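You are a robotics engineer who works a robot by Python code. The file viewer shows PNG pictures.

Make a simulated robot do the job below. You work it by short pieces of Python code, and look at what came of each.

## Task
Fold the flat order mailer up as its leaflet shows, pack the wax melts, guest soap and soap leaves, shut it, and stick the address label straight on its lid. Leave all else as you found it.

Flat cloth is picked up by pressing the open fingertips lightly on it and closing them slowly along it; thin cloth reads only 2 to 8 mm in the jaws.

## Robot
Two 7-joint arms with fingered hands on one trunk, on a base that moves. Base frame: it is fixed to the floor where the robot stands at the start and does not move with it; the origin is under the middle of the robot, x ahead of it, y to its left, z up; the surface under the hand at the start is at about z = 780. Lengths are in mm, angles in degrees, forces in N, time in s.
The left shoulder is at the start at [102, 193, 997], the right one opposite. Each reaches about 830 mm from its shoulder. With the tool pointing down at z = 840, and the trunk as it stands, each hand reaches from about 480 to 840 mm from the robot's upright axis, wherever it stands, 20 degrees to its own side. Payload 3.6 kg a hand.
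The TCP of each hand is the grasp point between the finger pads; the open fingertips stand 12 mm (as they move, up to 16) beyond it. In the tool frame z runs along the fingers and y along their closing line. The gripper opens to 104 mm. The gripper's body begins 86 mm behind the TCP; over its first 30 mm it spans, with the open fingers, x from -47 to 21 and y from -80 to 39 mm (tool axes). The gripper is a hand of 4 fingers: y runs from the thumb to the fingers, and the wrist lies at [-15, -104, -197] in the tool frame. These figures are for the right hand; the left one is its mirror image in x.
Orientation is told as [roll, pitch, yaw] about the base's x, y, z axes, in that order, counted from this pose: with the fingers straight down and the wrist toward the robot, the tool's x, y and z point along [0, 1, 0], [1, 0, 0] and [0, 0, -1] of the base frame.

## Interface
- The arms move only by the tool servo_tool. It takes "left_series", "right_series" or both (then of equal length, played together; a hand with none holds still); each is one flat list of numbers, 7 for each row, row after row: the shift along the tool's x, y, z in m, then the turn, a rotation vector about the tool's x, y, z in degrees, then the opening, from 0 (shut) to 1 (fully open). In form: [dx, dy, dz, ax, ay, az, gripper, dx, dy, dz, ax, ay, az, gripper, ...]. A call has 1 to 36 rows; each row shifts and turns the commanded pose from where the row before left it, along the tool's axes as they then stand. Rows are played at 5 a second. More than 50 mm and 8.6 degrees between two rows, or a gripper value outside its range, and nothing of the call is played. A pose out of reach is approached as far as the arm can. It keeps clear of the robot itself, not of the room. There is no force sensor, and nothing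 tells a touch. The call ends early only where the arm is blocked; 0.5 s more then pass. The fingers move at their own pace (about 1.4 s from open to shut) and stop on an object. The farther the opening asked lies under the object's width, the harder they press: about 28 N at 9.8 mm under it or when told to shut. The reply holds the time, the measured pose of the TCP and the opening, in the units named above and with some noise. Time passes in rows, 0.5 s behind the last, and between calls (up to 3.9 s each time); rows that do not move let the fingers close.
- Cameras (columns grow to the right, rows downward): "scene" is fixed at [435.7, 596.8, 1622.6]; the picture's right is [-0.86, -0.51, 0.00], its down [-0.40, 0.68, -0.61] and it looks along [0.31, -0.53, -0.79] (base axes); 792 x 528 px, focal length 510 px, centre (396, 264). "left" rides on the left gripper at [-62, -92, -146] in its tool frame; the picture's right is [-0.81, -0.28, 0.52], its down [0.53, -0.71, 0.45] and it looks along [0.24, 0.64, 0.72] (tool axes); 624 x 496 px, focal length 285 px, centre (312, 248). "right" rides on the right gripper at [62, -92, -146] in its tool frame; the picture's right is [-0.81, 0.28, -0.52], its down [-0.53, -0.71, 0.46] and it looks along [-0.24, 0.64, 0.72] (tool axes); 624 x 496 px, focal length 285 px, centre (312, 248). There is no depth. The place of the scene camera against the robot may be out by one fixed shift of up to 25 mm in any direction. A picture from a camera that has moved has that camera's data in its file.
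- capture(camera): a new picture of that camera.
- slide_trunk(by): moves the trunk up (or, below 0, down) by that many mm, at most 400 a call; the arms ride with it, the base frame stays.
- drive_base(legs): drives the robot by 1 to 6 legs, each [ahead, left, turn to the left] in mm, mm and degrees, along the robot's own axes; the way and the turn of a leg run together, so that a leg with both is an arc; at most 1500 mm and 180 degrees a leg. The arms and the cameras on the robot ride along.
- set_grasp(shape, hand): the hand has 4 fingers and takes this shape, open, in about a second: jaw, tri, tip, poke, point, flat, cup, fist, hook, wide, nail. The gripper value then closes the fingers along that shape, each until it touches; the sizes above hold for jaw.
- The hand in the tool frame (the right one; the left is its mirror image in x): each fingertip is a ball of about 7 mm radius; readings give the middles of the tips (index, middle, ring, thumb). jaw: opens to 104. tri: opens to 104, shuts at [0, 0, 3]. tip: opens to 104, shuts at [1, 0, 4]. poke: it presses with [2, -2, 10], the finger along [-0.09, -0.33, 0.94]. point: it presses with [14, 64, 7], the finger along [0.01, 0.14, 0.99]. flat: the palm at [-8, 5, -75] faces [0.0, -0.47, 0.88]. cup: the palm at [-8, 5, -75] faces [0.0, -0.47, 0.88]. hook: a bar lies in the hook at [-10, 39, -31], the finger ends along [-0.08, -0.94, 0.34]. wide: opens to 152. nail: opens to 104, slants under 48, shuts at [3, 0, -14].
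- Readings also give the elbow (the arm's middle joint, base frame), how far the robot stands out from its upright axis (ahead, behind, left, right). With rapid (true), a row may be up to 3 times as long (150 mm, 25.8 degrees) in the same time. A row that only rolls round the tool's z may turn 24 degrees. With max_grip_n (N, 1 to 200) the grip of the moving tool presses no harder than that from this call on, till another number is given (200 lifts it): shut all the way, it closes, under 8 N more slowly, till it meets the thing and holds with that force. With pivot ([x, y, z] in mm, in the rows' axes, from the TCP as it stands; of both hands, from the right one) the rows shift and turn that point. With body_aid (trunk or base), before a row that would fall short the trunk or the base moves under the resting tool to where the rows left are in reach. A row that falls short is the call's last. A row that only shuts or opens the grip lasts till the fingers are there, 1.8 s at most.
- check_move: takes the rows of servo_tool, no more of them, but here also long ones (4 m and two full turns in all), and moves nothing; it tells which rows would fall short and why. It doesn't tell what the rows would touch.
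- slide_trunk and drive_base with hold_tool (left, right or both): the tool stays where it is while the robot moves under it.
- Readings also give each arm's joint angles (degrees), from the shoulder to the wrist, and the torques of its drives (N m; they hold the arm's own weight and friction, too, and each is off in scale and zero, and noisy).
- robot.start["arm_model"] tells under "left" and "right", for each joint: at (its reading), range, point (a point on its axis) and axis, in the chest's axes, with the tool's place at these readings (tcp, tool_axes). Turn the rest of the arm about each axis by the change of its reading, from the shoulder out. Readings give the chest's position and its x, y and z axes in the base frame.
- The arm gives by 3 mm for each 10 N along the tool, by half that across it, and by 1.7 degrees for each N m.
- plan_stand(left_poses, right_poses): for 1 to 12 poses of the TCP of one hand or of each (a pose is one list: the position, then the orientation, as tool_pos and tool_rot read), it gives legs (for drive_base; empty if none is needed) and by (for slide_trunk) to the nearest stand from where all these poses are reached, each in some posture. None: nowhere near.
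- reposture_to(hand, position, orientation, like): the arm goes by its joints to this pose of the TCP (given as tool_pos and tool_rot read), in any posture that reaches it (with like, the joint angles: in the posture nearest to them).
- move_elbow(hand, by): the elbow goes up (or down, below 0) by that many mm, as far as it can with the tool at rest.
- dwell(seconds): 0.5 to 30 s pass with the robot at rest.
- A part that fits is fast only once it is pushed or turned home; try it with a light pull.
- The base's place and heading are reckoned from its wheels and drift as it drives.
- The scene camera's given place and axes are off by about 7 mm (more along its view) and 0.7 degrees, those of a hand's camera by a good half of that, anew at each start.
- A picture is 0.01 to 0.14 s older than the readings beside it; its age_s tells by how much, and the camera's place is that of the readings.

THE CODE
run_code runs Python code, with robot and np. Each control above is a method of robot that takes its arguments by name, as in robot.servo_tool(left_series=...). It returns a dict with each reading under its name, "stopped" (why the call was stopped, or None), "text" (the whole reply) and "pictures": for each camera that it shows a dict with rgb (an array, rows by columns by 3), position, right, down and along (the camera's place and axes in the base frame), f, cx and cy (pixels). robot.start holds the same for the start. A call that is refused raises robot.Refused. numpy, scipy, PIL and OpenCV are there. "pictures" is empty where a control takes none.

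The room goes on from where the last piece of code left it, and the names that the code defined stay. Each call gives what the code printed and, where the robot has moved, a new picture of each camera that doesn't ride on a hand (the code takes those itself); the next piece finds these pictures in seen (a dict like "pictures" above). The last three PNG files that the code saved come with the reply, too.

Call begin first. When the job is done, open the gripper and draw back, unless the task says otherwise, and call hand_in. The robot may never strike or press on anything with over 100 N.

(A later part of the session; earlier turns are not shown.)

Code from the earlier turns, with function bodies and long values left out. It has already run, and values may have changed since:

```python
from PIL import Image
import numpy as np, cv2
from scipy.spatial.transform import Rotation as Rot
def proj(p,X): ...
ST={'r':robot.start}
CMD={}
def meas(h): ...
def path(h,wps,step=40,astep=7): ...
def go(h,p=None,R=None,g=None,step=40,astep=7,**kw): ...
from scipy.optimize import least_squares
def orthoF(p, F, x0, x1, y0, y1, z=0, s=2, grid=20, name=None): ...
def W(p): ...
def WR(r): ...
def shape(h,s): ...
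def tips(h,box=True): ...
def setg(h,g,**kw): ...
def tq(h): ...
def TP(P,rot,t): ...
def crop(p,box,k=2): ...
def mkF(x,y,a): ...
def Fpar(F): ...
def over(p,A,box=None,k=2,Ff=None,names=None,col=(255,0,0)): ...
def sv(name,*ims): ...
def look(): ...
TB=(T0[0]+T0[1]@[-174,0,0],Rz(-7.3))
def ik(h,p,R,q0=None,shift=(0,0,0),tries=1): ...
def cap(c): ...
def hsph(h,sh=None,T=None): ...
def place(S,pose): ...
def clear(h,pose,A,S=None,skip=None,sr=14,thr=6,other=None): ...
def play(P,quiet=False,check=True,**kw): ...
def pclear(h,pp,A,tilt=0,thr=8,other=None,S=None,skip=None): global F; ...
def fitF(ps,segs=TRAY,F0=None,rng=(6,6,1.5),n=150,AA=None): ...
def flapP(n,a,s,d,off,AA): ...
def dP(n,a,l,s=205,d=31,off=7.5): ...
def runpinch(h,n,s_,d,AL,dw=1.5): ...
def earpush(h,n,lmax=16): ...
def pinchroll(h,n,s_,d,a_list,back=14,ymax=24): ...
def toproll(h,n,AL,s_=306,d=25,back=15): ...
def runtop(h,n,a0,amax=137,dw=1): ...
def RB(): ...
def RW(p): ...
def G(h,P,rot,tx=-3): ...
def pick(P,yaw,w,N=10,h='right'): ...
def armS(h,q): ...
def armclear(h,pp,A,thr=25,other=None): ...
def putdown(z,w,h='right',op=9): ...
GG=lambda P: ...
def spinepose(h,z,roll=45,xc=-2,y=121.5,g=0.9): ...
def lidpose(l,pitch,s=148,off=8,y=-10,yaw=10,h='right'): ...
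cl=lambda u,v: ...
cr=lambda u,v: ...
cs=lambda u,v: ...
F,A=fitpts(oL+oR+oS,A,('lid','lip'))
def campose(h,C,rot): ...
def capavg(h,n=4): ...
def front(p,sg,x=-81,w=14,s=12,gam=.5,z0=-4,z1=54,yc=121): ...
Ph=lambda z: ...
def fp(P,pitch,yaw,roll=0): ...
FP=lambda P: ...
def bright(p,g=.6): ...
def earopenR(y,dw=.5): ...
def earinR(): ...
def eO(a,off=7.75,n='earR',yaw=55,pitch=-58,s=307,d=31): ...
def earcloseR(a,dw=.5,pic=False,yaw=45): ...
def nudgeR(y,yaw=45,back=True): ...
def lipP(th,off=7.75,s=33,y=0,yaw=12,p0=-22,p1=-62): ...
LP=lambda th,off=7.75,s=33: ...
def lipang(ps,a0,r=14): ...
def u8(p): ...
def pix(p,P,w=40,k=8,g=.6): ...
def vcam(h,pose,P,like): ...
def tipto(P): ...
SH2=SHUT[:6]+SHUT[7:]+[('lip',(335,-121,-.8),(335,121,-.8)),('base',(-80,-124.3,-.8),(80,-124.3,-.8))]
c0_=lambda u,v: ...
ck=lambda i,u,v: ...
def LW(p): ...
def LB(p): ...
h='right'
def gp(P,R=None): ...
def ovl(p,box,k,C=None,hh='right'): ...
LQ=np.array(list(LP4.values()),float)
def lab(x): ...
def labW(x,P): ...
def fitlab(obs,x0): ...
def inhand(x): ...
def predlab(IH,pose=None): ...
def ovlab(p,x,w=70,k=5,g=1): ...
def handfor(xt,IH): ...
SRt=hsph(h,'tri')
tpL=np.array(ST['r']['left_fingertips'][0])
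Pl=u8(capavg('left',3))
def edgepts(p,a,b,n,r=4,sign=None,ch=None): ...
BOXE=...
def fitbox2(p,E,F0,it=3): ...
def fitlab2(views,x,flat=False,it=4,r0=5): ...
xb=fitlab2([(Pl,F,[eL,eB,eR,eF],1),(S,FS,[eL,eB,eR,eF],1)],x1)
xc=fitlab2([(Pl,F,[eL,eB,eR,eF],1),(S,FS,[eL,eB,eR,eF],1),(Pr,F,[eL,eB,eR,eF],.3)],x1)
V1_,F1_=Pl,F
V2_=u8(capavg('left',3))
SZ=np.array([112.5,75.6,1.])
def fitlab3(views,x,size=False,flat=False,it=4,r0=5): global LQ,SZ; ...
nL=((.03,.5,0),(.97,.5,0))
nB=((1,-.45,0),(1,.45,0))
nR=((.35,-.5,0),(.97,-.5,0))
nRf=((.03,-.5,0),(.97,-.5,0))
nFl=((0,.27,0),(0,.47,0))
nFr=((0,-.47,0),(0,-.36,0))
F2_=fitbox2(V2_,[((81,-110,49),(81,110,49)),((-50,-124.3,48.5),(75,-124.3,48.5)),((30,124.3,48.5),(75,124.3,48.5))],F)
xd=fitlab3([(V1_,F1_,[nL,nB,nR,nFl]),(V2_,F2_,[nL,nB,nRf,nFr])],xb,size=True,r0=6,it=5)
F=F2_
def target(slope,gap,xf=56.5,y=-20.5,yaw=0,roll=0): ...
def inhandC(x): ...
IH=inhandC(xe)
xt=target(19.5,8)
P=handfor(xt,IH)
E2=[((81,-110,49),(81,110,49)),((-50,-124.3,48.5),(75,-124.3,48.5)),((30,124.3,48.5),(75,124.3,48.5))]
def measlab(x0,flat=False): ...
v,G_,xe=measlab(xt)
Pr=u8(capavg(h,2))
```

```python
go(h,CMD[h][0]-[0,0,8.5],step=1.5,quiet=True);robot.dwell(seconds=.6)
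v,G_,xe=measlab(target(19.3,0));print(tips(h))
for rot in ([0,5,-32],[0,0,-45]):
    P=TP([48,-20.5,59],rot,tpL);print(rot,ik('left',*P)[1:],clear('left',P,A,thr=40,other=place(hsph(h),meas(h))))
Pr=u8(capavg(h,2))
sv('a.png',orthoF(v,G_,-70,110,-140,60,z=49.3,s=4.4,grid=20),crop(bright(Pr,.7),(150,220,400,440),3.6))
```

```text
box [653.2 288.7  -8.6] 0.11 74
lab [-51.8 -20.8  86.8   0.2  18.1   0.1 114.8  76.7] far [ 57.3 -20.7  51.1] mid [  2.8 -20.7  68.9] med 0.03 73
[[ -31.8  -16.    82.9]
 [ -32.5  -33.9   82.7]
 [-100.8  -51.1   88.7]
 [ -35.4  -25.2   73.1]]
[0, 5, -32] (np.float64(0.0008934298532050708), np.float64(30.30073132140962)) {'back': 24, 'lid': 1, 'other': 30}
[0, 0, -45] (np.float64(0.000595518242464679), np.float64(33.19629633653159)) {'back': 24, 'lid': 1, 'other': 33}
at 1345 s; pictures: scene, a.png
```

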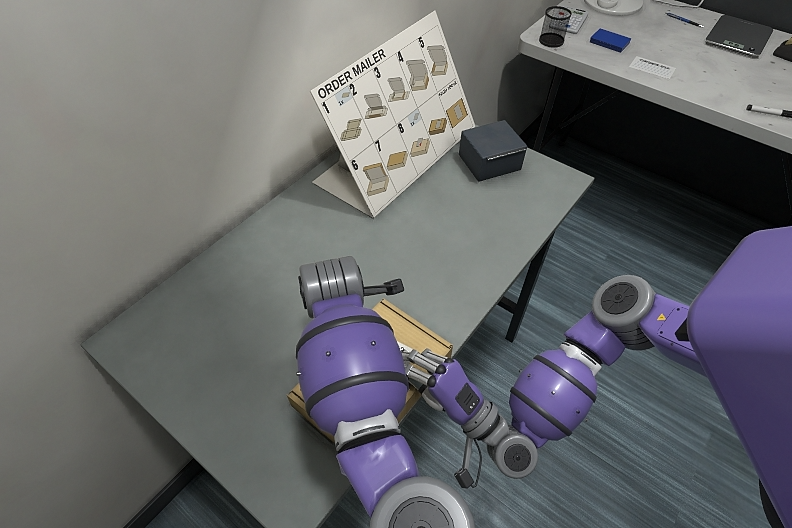

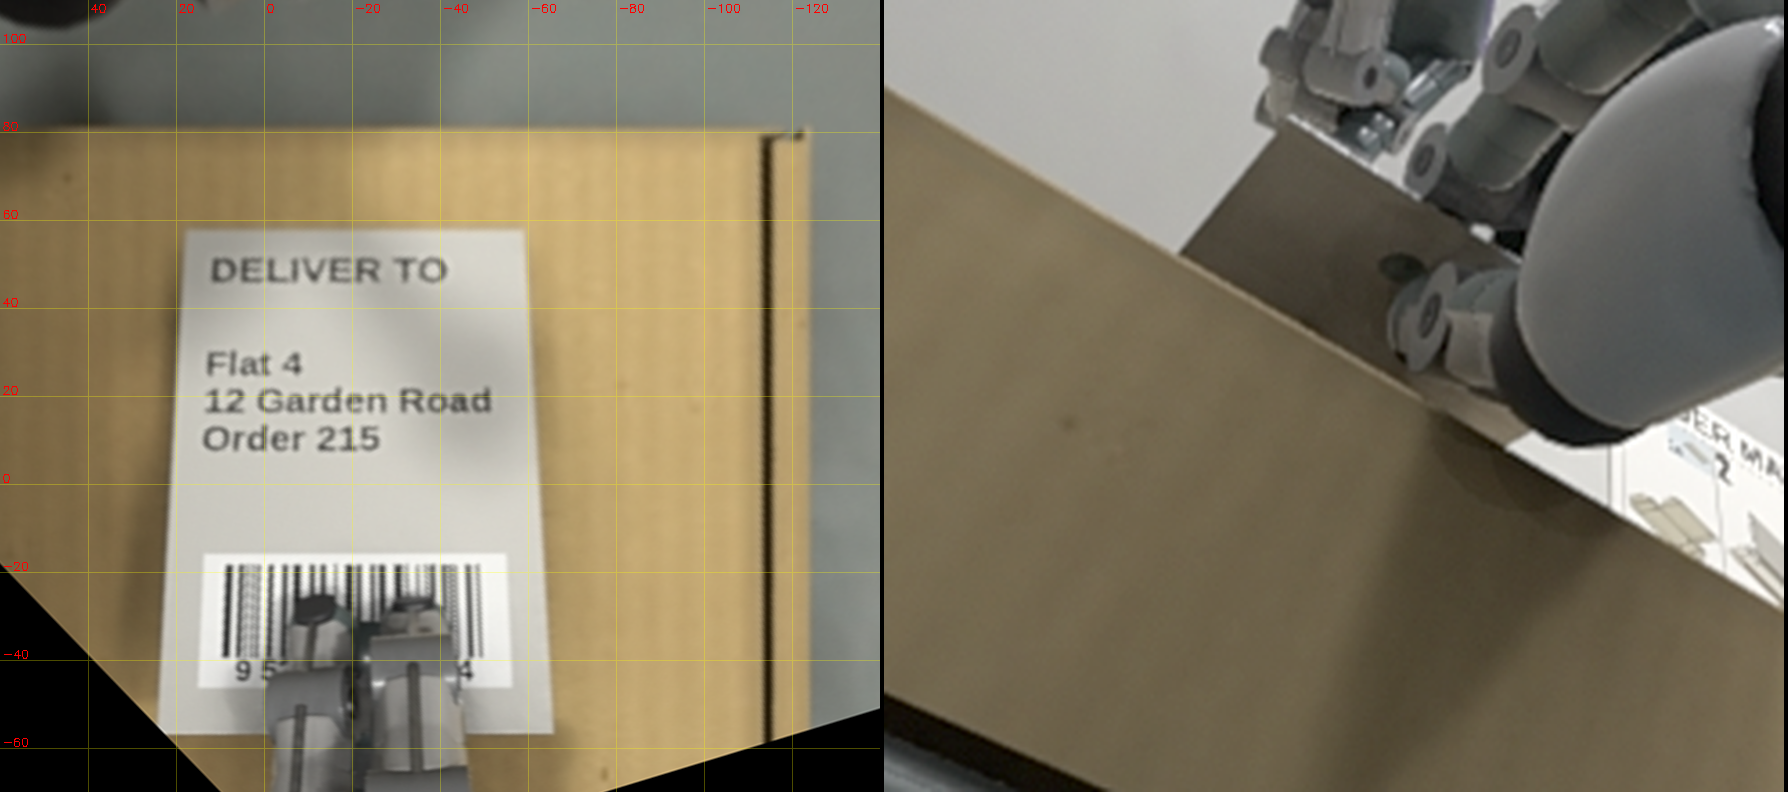

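```python
RLp=[0,3,-36];LT=lambda P:TP(P,RLp,tpL)
go('left',*LT([47,-20.7,74]),step=12,quiet=True);ST['r']=robot.dwell(seconds=.5);e=tips('left')[0]-[47,-20.7,74];print(e);tl=tq('left');tr=tq(h)
off=np.array([-e[0]*.7,-e[1]*.7,0])
for z in (64,61,58.5):
    go('left',*LT(off+[47,-20.7,z]),step=2,quiet=True);ST['r']=robot.dwell(seconds=.5);print(z,tips('left')[0],tq('left')-tl)
v=u8(capavg('left',2));Pr=u8(capavg(h,2))
sv('a.png',crop(v,(250,150,624,496),2.4),crop(bright(Pr,.7),(150,220,400,440),3.6))
```

```text
[ 0.6 -5.5 -1.8]
64 [ 50.1 -21.6  62.8] [-0.5  1.4 -0.7 -0.2 -0.  -0.   0. ]
61 [ 48.9 -20.5  60.6] [-1.1  0.  -1.7  0.  -0.1 -0.1 -0. ]
58.5 [ 49.9 -20.6  60.9] [-3.4 -0.5 -2.8  0.6  0.2 -0.3 -0.1]
at 1351 s; pictures: scene, a.png
```

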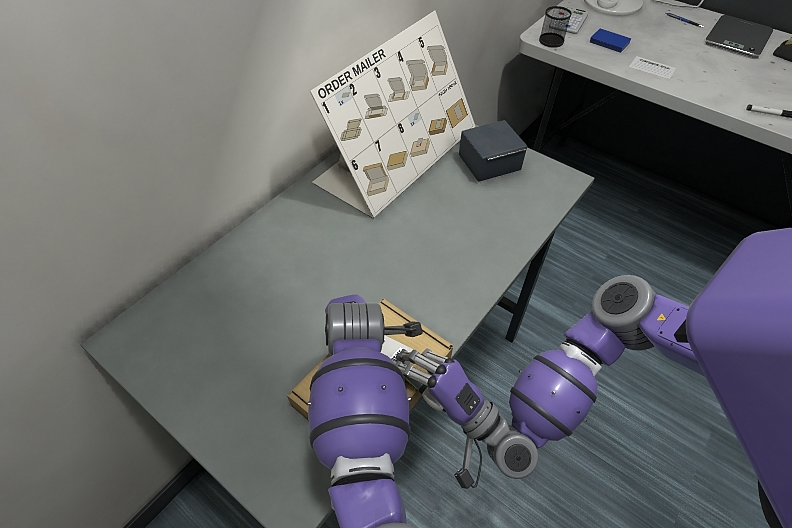

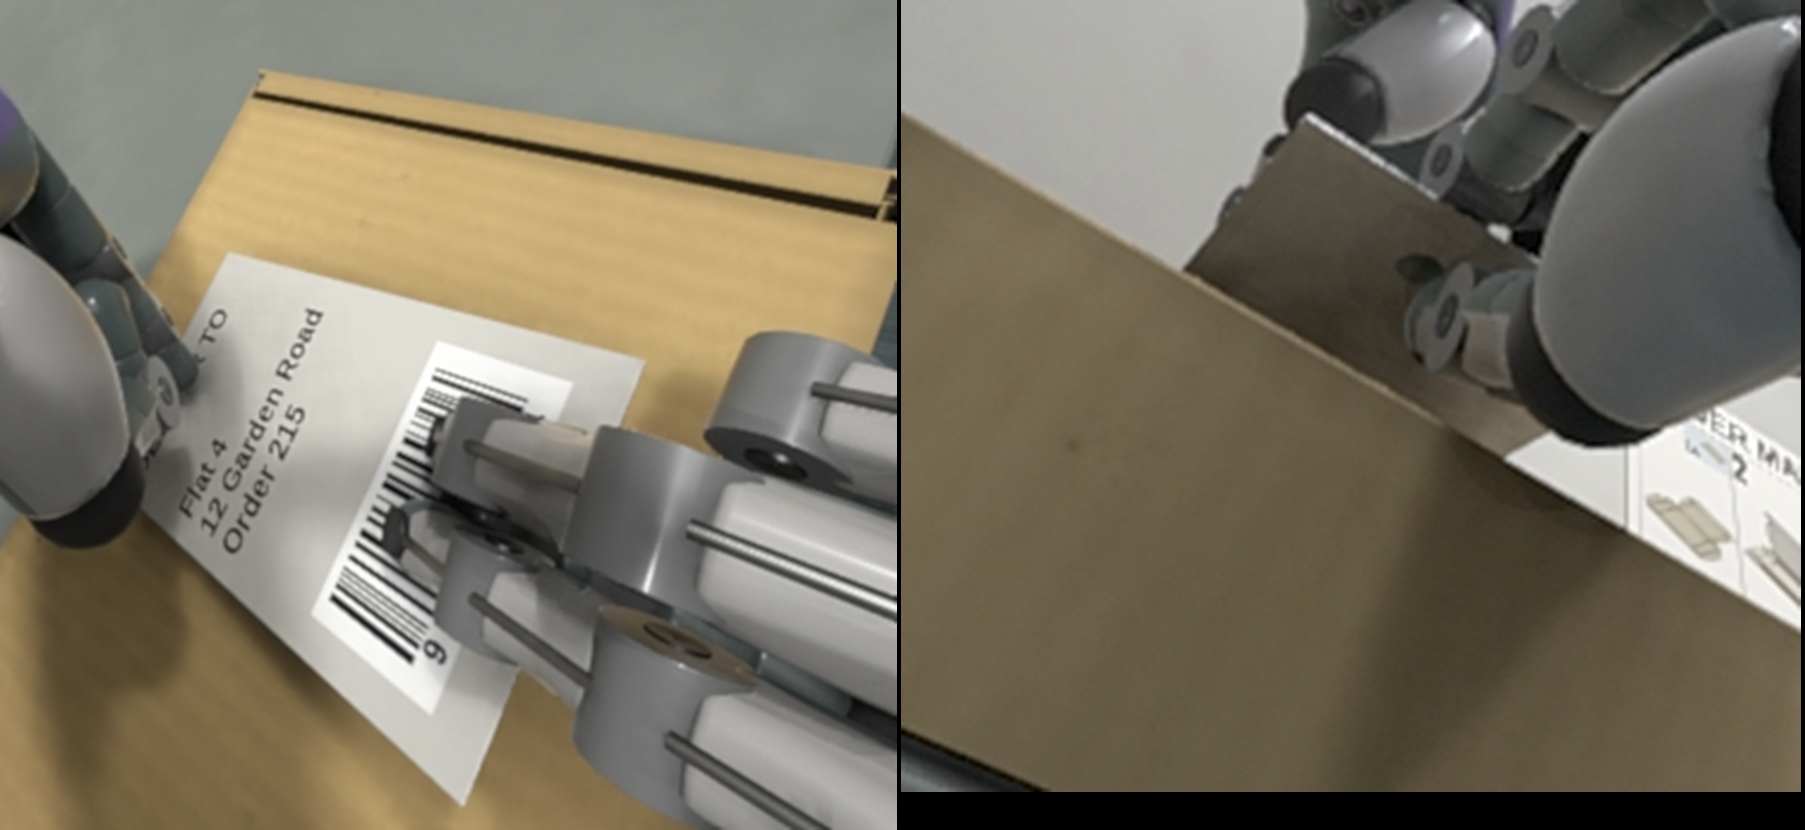

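```python
p=CMD[h][0].copy();R=CMD[h][1]
play({h:path(h,[(p+[0,0,1.5],R,0.13)])},quiet=True);ST['r']=robot.dwell(seconds=.6);print(tips(h),tips('left')[0]);va=cap('left')
pl=CMD['left'][0].copy()
a=path(h,[(p+F[1]@[-34,0,1.5],)],step=2.5);b=[(pl-[0,0,1.8*(i+1)/len(a)],CMD['left'][1],CMD['left'][2]) for i in range(len(a))]
play({h:a,'left':b},quiet=True);ST['r']=robot.dwell(seconds=.6);print(tips(h),tips('left')[0],tq('left')-tl);vb=cap('left')
go(h,p+F[1]@[-75,0,15],step=10,quiet=True);robot.dwell(seconds=.5);v=u8(capavg('left',3))
sv('a.png',crop(va,(250,150,624,496),1.65),crop(vb,(250,150,624,496),1.65),orthoF(v,F,-95,95,-130,60,z=50,s=3.2,grid=20))
```

```text
[[-28.9 -13.5  95. ]
 [-29.4 -31.9  94.2]
 [-92.9 -48.6  86.9]
 [-37.7 -22.3  64. ]] [ 49.2 -19.5  60.3]
[[ -61.3  -14.6   95.7]
 [ -61.9  -33.1   94.9]
 [-123.5  -48.4   86.3]
 [ -68.2  -23.    67.3]] [ 48.5 -18.8  58.2] [-2.4 -0.  -1.7 -0.1 -0.  -0.2 -0. ]
at 1358 s; pictures: scene, a.png
```

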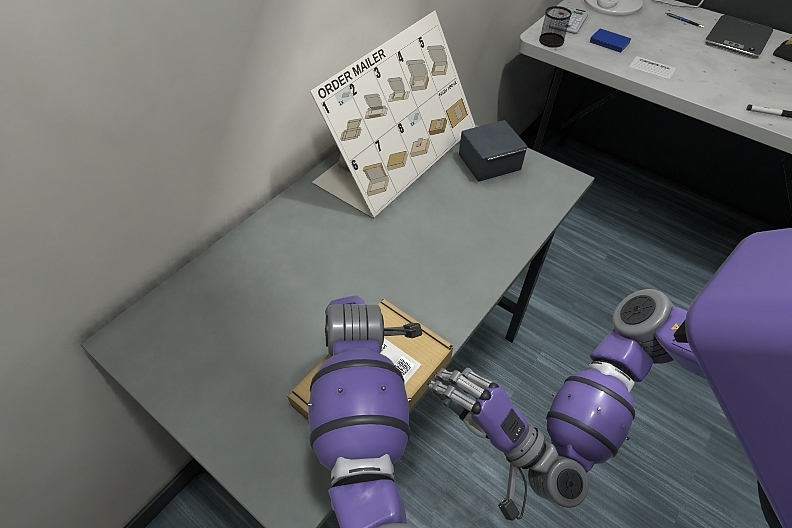

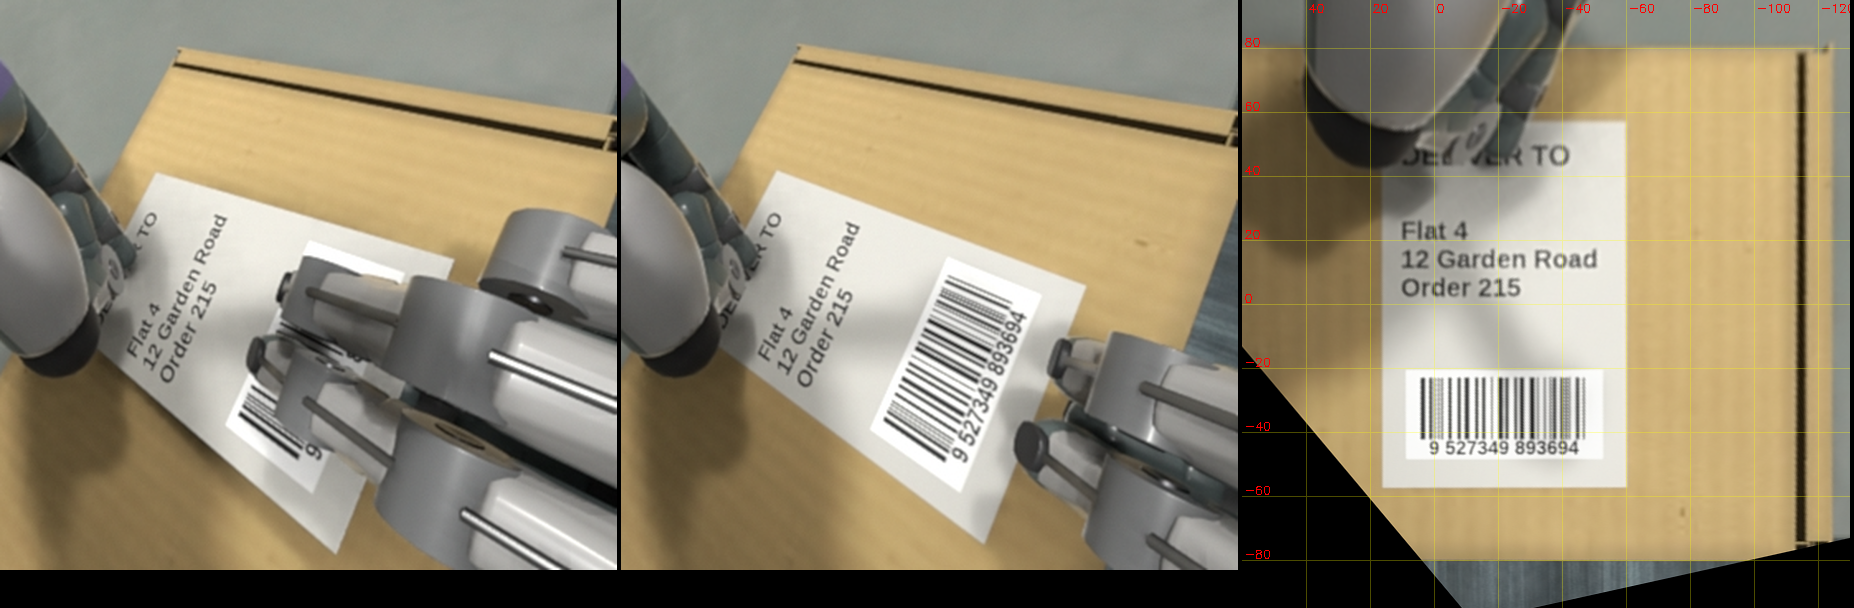

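```python
go(h,W([-110,-190,130]),WR([0,-50,10]),step=20,quiet=True,max_grip_n=200)
go('left',CMD['left'][0]-[0,0,2.5],step=1.5,quiet=True);ST['r']=robot.dwell(seconds=1);print(tips('left')[0],tq('left')-tl)
def dab(x,y,z=53.5,dw=1.0):
    go('left',CMD['left'][0]*[1,1,0]+[0,0,LT([x,y,68])[0][2]],step=4,quiet=True)
    go('left',*LT([x,y,68]),step=15,quiet=True);t=tq('left');e=tips('left')[0]-[x,y,68]
    go('left',*LT([x-.6*e[0],y-.6*e[1],60]),step=4,quiet=True);go('left',*LT([x-.6*e[0],y-.6*e[1],z]),step=2,quiet=True);ST['r']=robot.dwell(seconds=dw);print((x,y),tips('left')[0],np.round(tq('left')-t,1)[:4])
for x,y in [(0,-21),(-45,-21)]: dab(x,y)
v=u8(capavg('left',2));sv('a.png',crop(v,(200,100,624,496),2))
```

```text
[ 47.8 -19.6  56.3] [-4.  -0.3 -3.5  0.  -0.  -0.2 -0.1]
(0, -21) [  0.2 -23.   56.4] [-1.8  0.6 -2.7  0.8]
(-45, -21) [-43.3 -22.4  56.5] [-2.8  0.5 -4.2  0.1]
at 1375 s; pictures: scene, a.png
```

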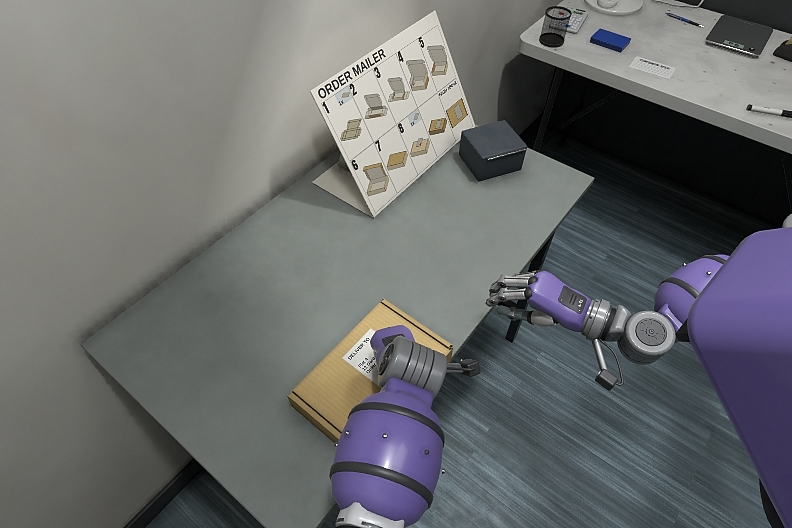

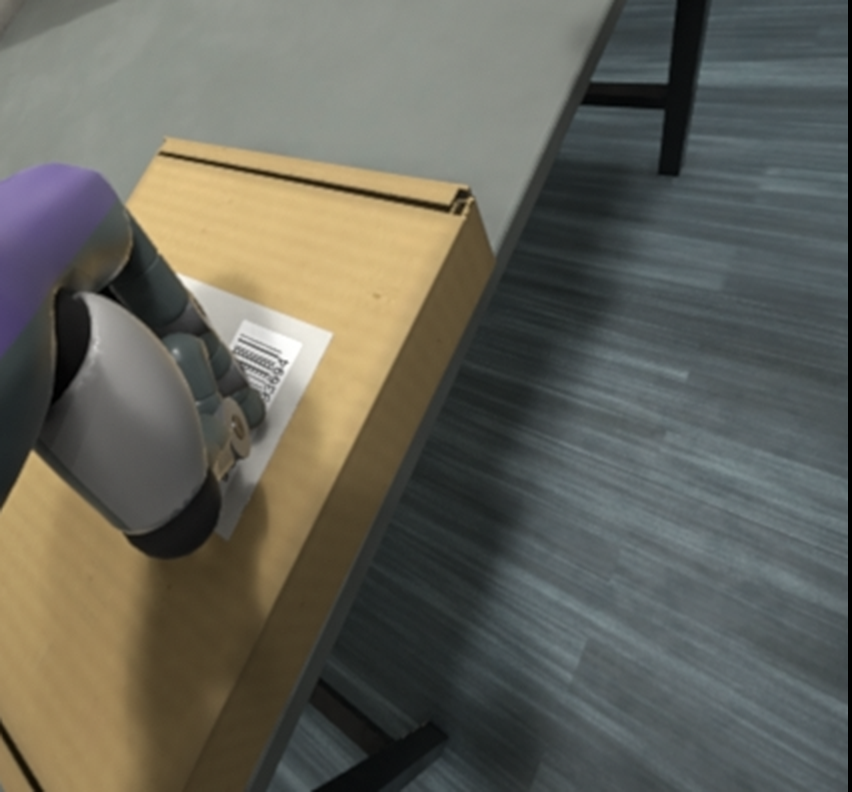

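```python
for x,y in [(-46,6),(0,6),(46,6),(46,-48),(0,-48),(-46,-48),(-22,-21),(22,-21)]: dab(x,y,z=52.3,dw=.8)
dab(0,-21,z=51,dw=2)
go('left',CMD['left'][0]+[0,0,15],step=4,quiet=True)
go('left',*TP([75,-10,135],[0,5,-32],tpL),step=20,quiet=True);robot.dwell(seconds=.5)
v,G_,xe=measlab(np.array([-57.5,-21,49.5,0,0,0]),flat=True)
sv('a.png',orthoF(v,G_,-95,95,-135,135,z=49.5,s=4,grid=20))
```

```text
(-46, 6) [-45.6   3.6  56.3] [-4.4 -1.1 -4.7  0.3]
(0, 6) [ 0.5  3.1 58.2] [-5.1 -0.  -5.  -0.3]
(46, 6) [46.5  4.8 56.5] [-5.  -2.  -4.6  0.3]
(46, -48) [ 45.6 -51.2  57.1] [-4.8  1.  -3.5 -0.2]
(0, -48) [ -1.  -49.2  57.6] [-3.9  0.5 -4.8  0.3]
(-46, -48) [-48.6 -48.3  56.2] [-3.4 -1.4 -4.4  0.5]
(-22, -21) [-24.2 -21.4  59.2] [-5.2  0.5 -6.1 -0.2]
(22, -21) [ 23.6 -22.7  56.6] [-6.  -0.6 -4.9 -0.5]
(0, -21) [  0.7 -23.3  57. ] [-5.9 -1.6 -5.9 -0.4]
box [653.3 289.1  -8.8] 0.13 74
lab [-57.5 -21.3  49.3  -0.   -0.    0.2 114.8  76.7] far [ 57.4 -21.   49.3] mid [ -0.1 -21.2  49.3] med 0.14 77
at 1427 s; pictures: scene, a.png
```

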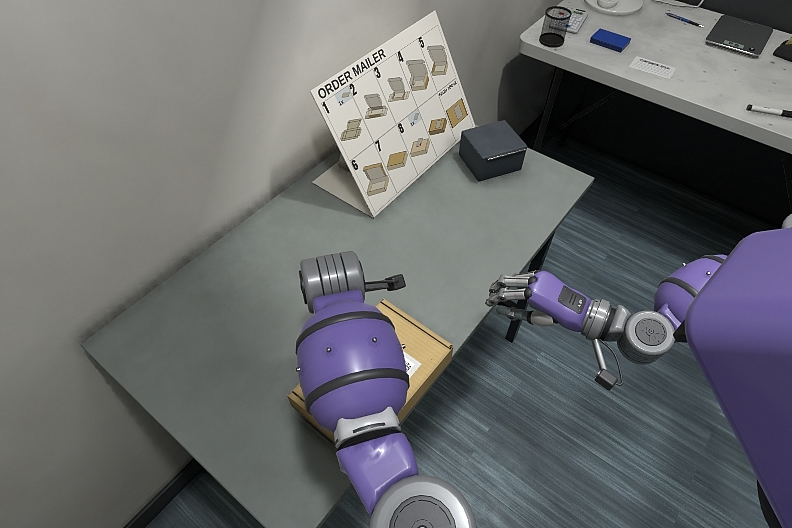

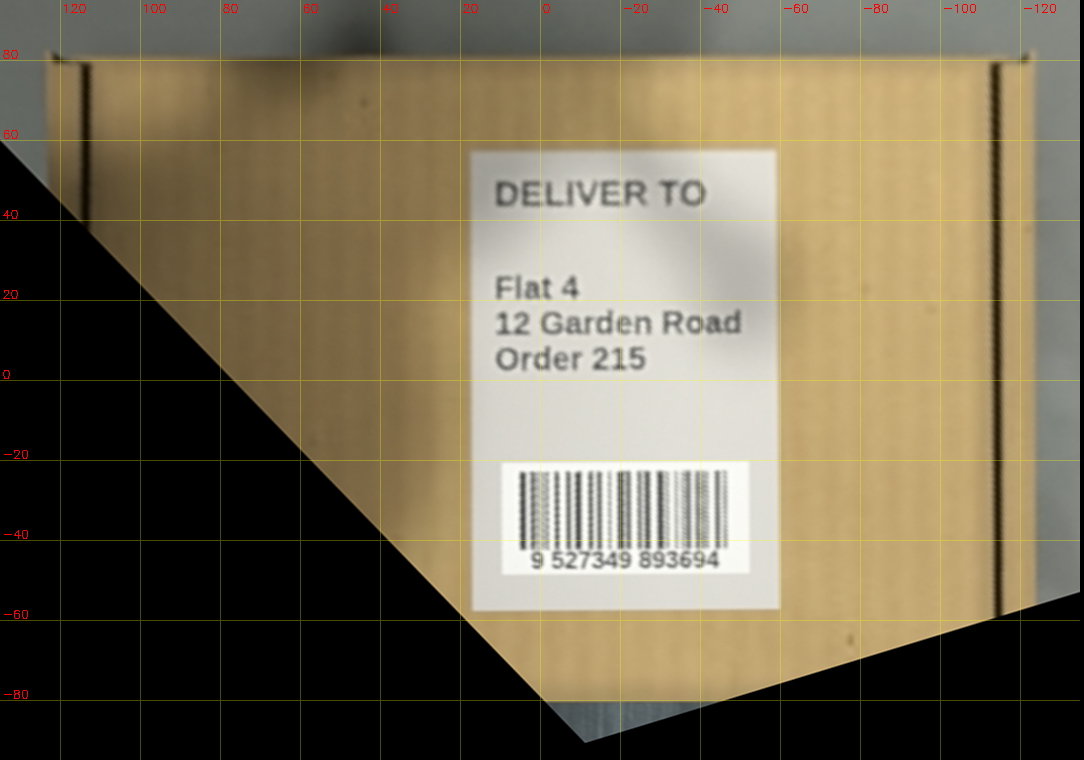

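```python
F=G_
go('left',*LT([0,-12,90]),step=20,quiet=True);dab(0,-12,z=54.5,dw=.5)
va=u8(capavg('left',2))
go('left',CMD['left'][0]+F[1]@[9,0,0],step=1.5,quiet=True);ST['r']=robot.dwell(seconds=.5);print(tips('left')[0])
go('left',CMD['left'][0]+[0,0,15],step=4,quiet=True)
go('left',*TP([80,-10,135],[0,5,-32],tpL),step=20,quiet=True);robot.dwell(seconds=.5)
v=u8(capavg('left',3));sv('a.png',orthoF(v,F,-95,105,-135,135,z=49.5,s=4,grid=20))
```

```text
(0, -12) [  0.8 -14.6  56.2] [-4.6  0.4 -5.   0.3]
[  7.3 -13.5  59.1]
at 1438 s; pictures: scene, a.png
```

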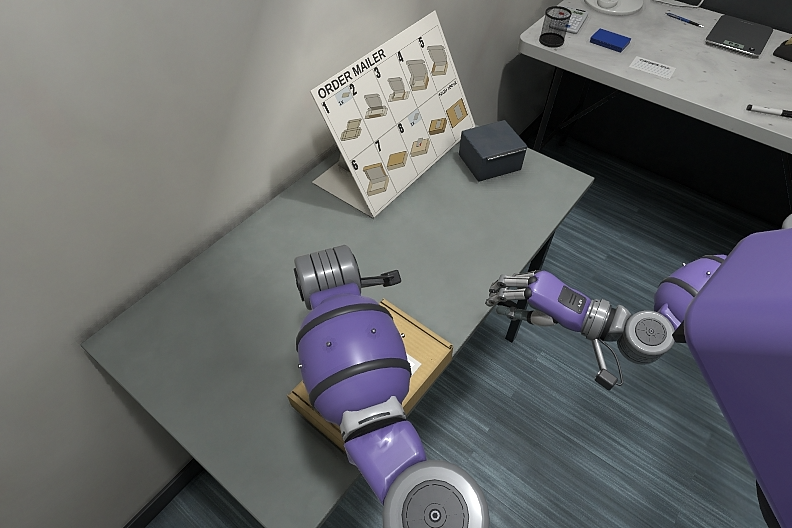

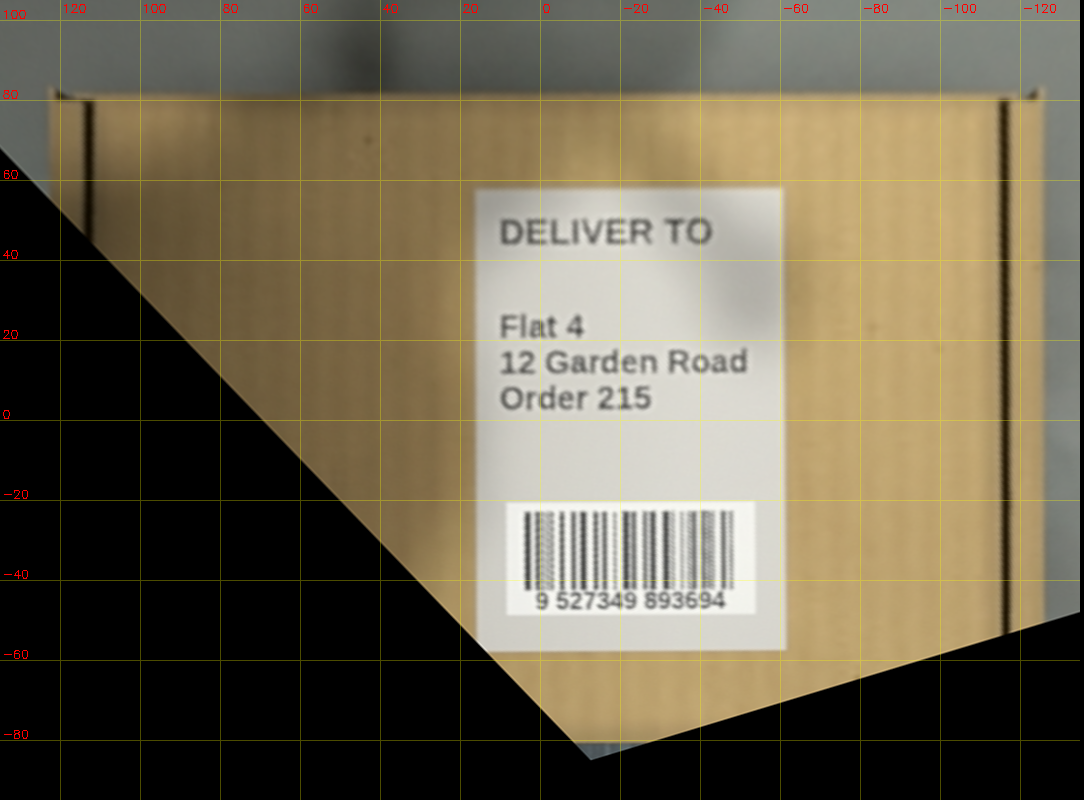

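```python
go('left',*LT([48,4,80]),step=20,quiet=True);dab(48,4,z=54,dw=.5)
z0=CMD['left'][0][2]
pts=[(-48,4),(-48,-20),(48,-20),(48,-45),(-48,-45)]
play({'left':path('left',[(np.r_[LT([x,y+1.5,54])[0][:2],z0],) for x,y in pts],step=8)},quiet=True);print(tips('left')[0])
go('left',CMD['left'][0]+[0,0,15],step=4,quiet=True)
go('left',*TP([60,-5,150],[0,5,-32],tpL),step=20,quiet=True);robot.dwell(seconds=.5)
v=u8(capavg('left',3));sv('a.png',orthoF(v,F,-95,105,-135,135,z=49.5,s=4,grid=20))
```

```text
(48, 4) [46.1  2.1 57.8] [-3.6  0.8 -4.   0.1]
[-54.9 -43.4  57.7]
at 1456 s; pictures: scene, a.png
```

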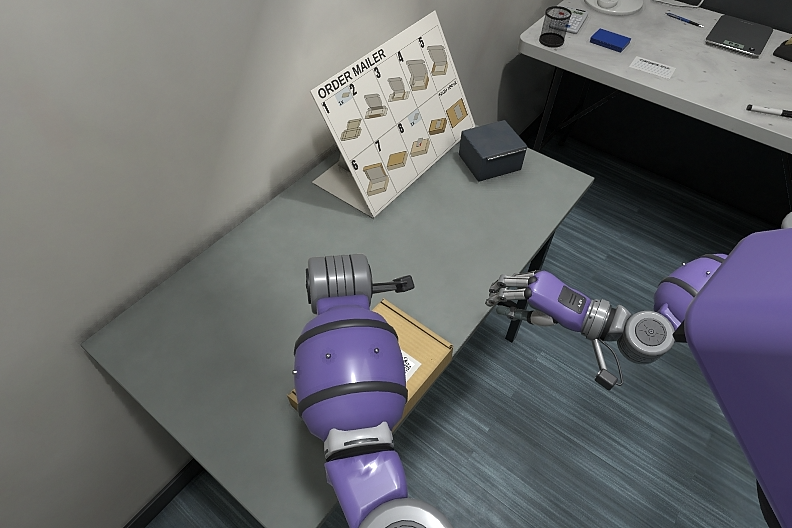

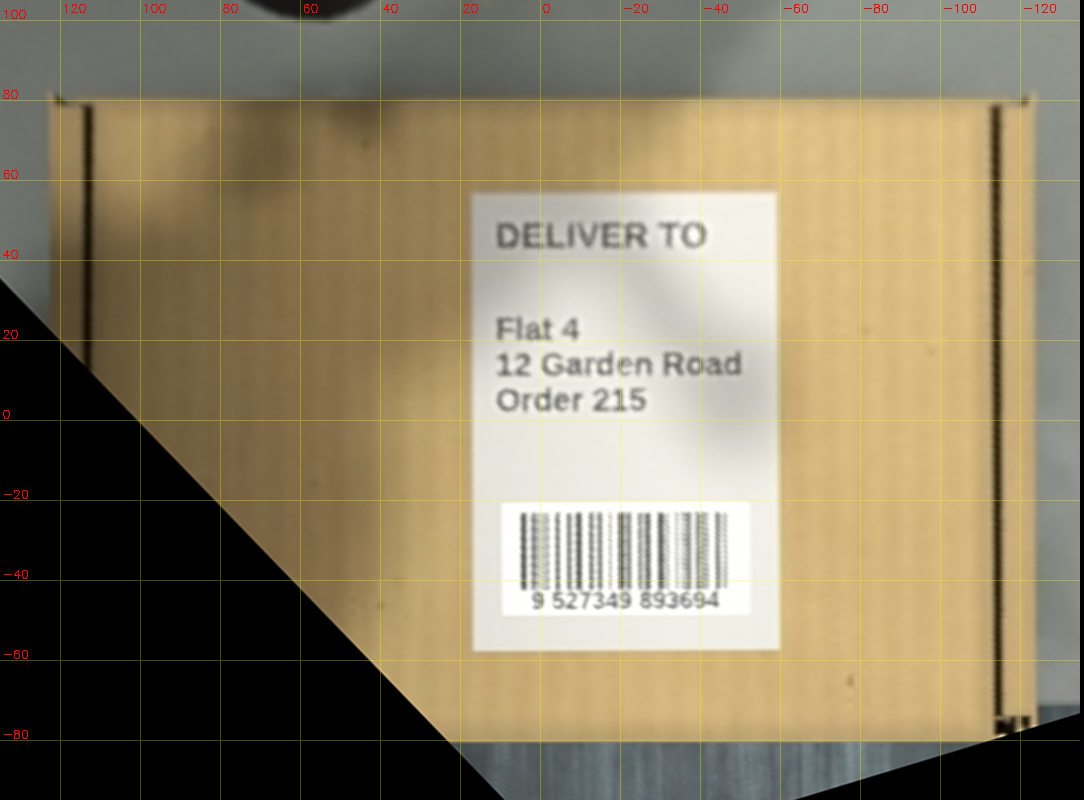

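```python
go('left',W([-10,200,170]),WR([0,-5,-45]),step=25,quiet=True);shape('left','jaw')
shape(h,'jaw');setg(h,0.12);SJ0=hsph(h);tm=(np.array(ST['r']['right_fingertips'][0])+ST['r']['right_fingertips'][1])/2
PU=lambda x,z=30,y=0:TP([x,y,z],[0,-55,0],tm)
pp=path(h,[PU(-125,75,-120),PU(-122,34,-10),(*PU(-100),None,8)],step=20)
print(pclear(h,pp,A,S=SJ0,thr=8),clear(h,PU(-45),A,S=SJ0,thr=8).get('table'),armclear(h,pp+[PU(-45)],A))
play({h:pp},quiet=True);play({h:path(h,[PU(-46)],step=3)});play({h:path(h,[(*PU(-60),None,5),PU(-110,80,-60),PU(-110,130,-190)],step=20)},quiet=True)
S,Pl,Pr=look();Fs=[Fpar(fitF([v],SH2,F0=(F[0]+F[1]@[45,0,0],F[1]),rng=(12,8,5),n=400)) for v in (Pl,S)];F=mkF(*Fs[0]);print(TB[1].T@(F[0]-TB[0]))
sv('a.png',crop(Pl,(0,0,624,496),1.5),crop(Pr,(0,0,624,496),1.5))
```

```text
{} 0 ({}, 3)
right pos [582.3 305.2 805.7] rot [  0.  -53.1  -8.2] w 12.2 err [-15.9   4.7   4.6] aerr [0.3 1.9 0.6] q [ 85.9  26.4 -98.4 110.  -40.4 -90.9 100.1]
tray [691.  288.5  -5.7] -95
tray [692.7 287.4  -5.6] -105
[119.4  -7.8   0. ]
at 1474 s; pictures: scene, a.png
```

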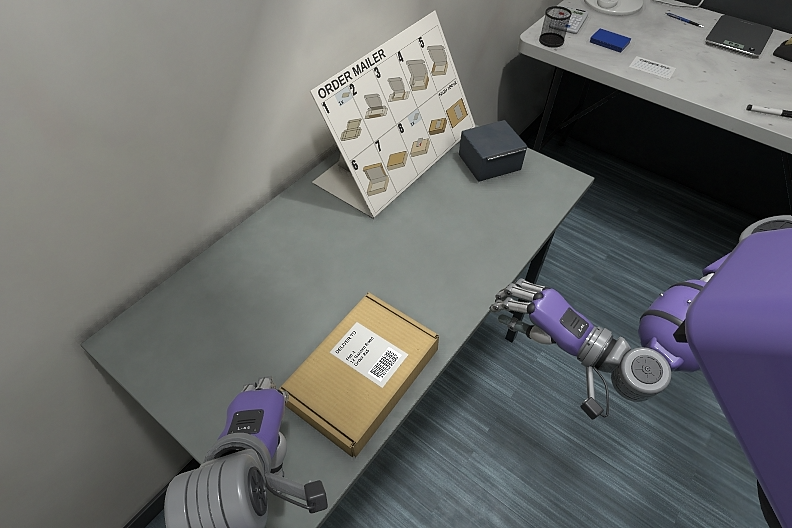

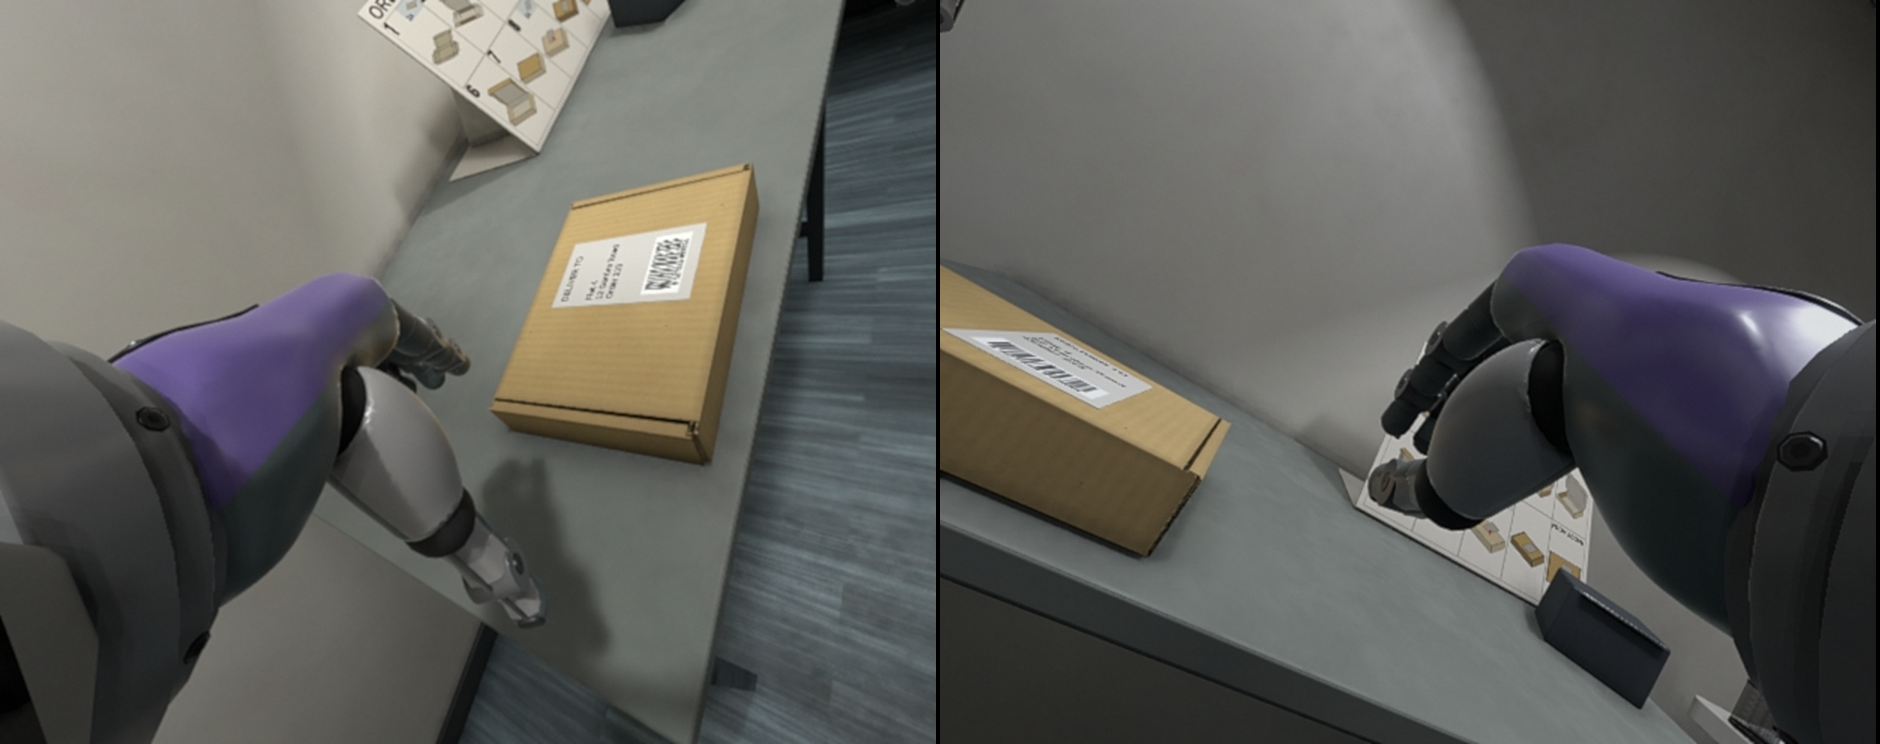

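```python
setg(h,1.0)
go(h,W([-150,-230,160]),WR([0,-25,15]),1.0,step=20,quiet=True)
go('left',W([-70,230,190]),WR([0,-8,-40]),1.0,step=20,quiet=True)
robot.dwell(seconds=20);S,Pl,Pr=look()
S0=robot.start['pictures']['scene']['rgb']
d=np.abs(cv2.GaussianBlur(S['rgb'],(0,0),1).astype(int)-cv2.GaussianBlur(np.ascontiguousarray(S0),(0,0),1).astype(int)).max(-1)
sv('a.png',S0,S['rgb']);Image.fromarray(np.clip(d*4,0,255).astype(np.uint8)).save('b.png')
G1=fitbox2(Pl,BOXE['left'],F);xl=fitlab3([(Pl,G1,[nL,nB,nRf,((0,-.45,0),(0,.45,0))])],np.array([-57.5,-21,49.4,0,0,0]),flat=True)
sv('c.png',crop(Pl,(280,60,560,360),3),crop(bright(Pr,.8),(40,60,360,360),3))
```

```text
Traceback (most recent call last):
  File "code220", line 8, in <module>
    G1=fitbox2(Pl,BOXE['left'],F);xl=fitlab3([(Pl,G1,[nL,nB,nRf,((0,-.45,0),(0,.45,0))])],np.array([-57.5,-21,49.4,0,0,0]),flat=True)
  File "code208", line 22, in fitbox2
    s=least_squares(f,x,loss='cauchy',f_scale=.4);x=s.x
  File "code208", line 21, in f
    def f(x): G=mkF(*x);return ((proj(p,L@G[1].T+G[0])-U_)*N).sum(1)
                                        ~^~~~~~~
ValueError: matmul: Input operand 1 has a mismatch in its core dimension 0, with gufunc signature (n?,k),(k,m?)->(n?,m?) (size 3 is different from 0)
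at 1498 s; pictures: scene, a.png, b.png
```

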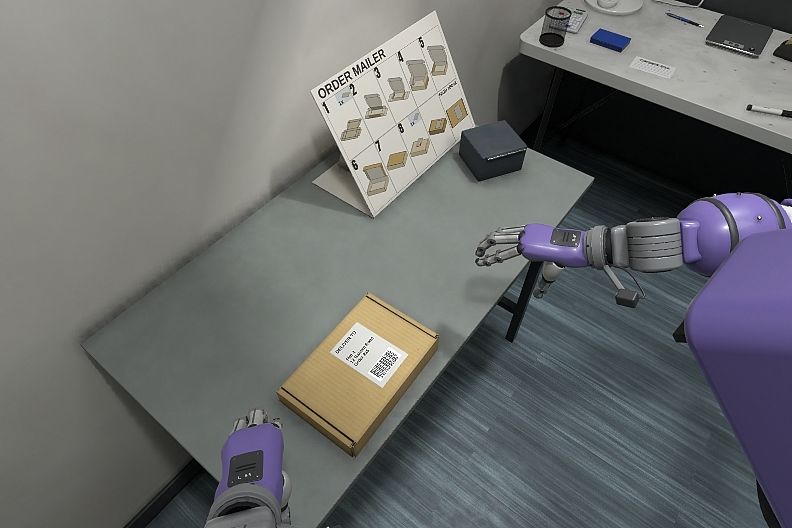

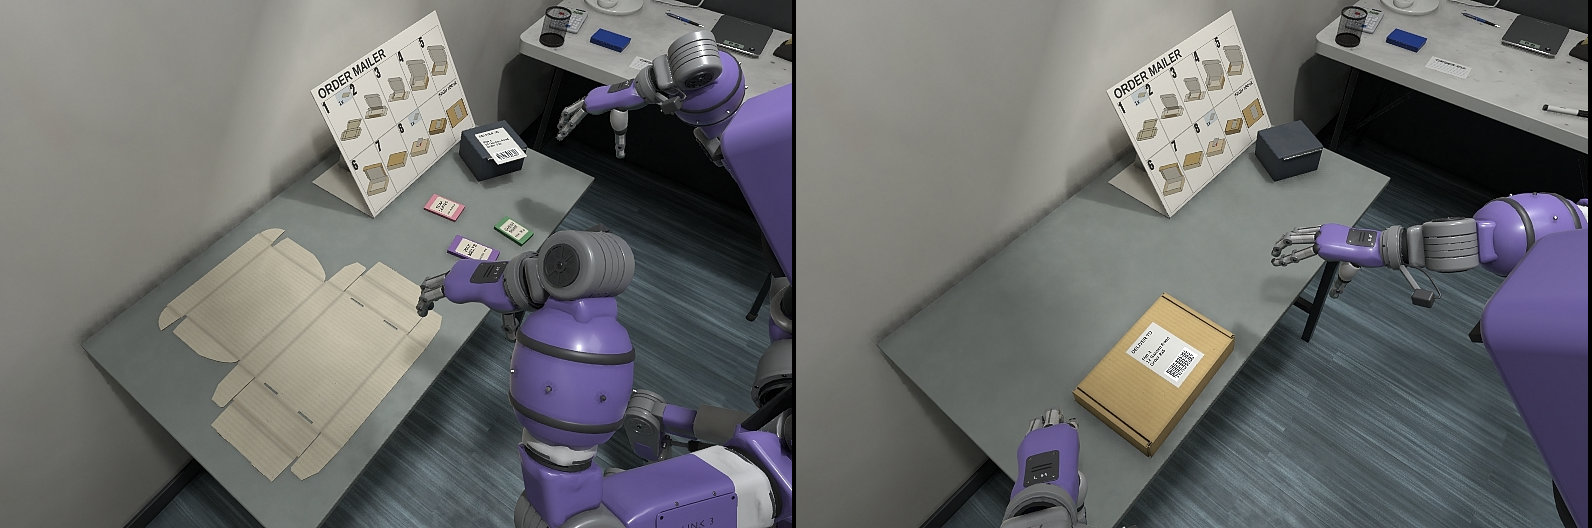

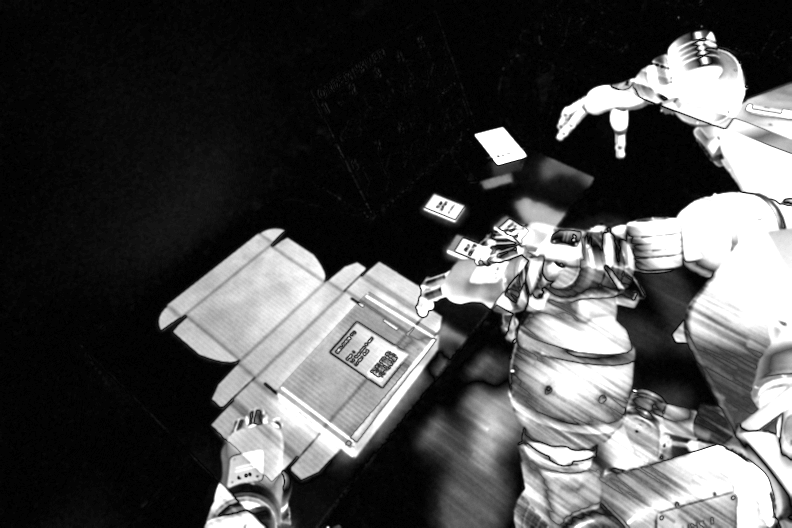

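```python
sv('a.png',orthoF(Pl,F,-110,110,-150,150,z=49.5,s=3,grid=20),orthoF(S,F,-110,110,-150,150,z=49.5,s=3,grid=20))
sv('c.png',crop(Pl,(280,40,560,340),3),crop(bright(Pr,.8),(40,60,360,360),3))
print(ST['r']['left_gripper_width'],ST['r']['right_gripper_width'],ST['r']['left_shape'],ST['r']['right_shape'])
```

```text
103.0 98.5 jaw jaw
at 1498 s; pictures: a.png, c.png
```

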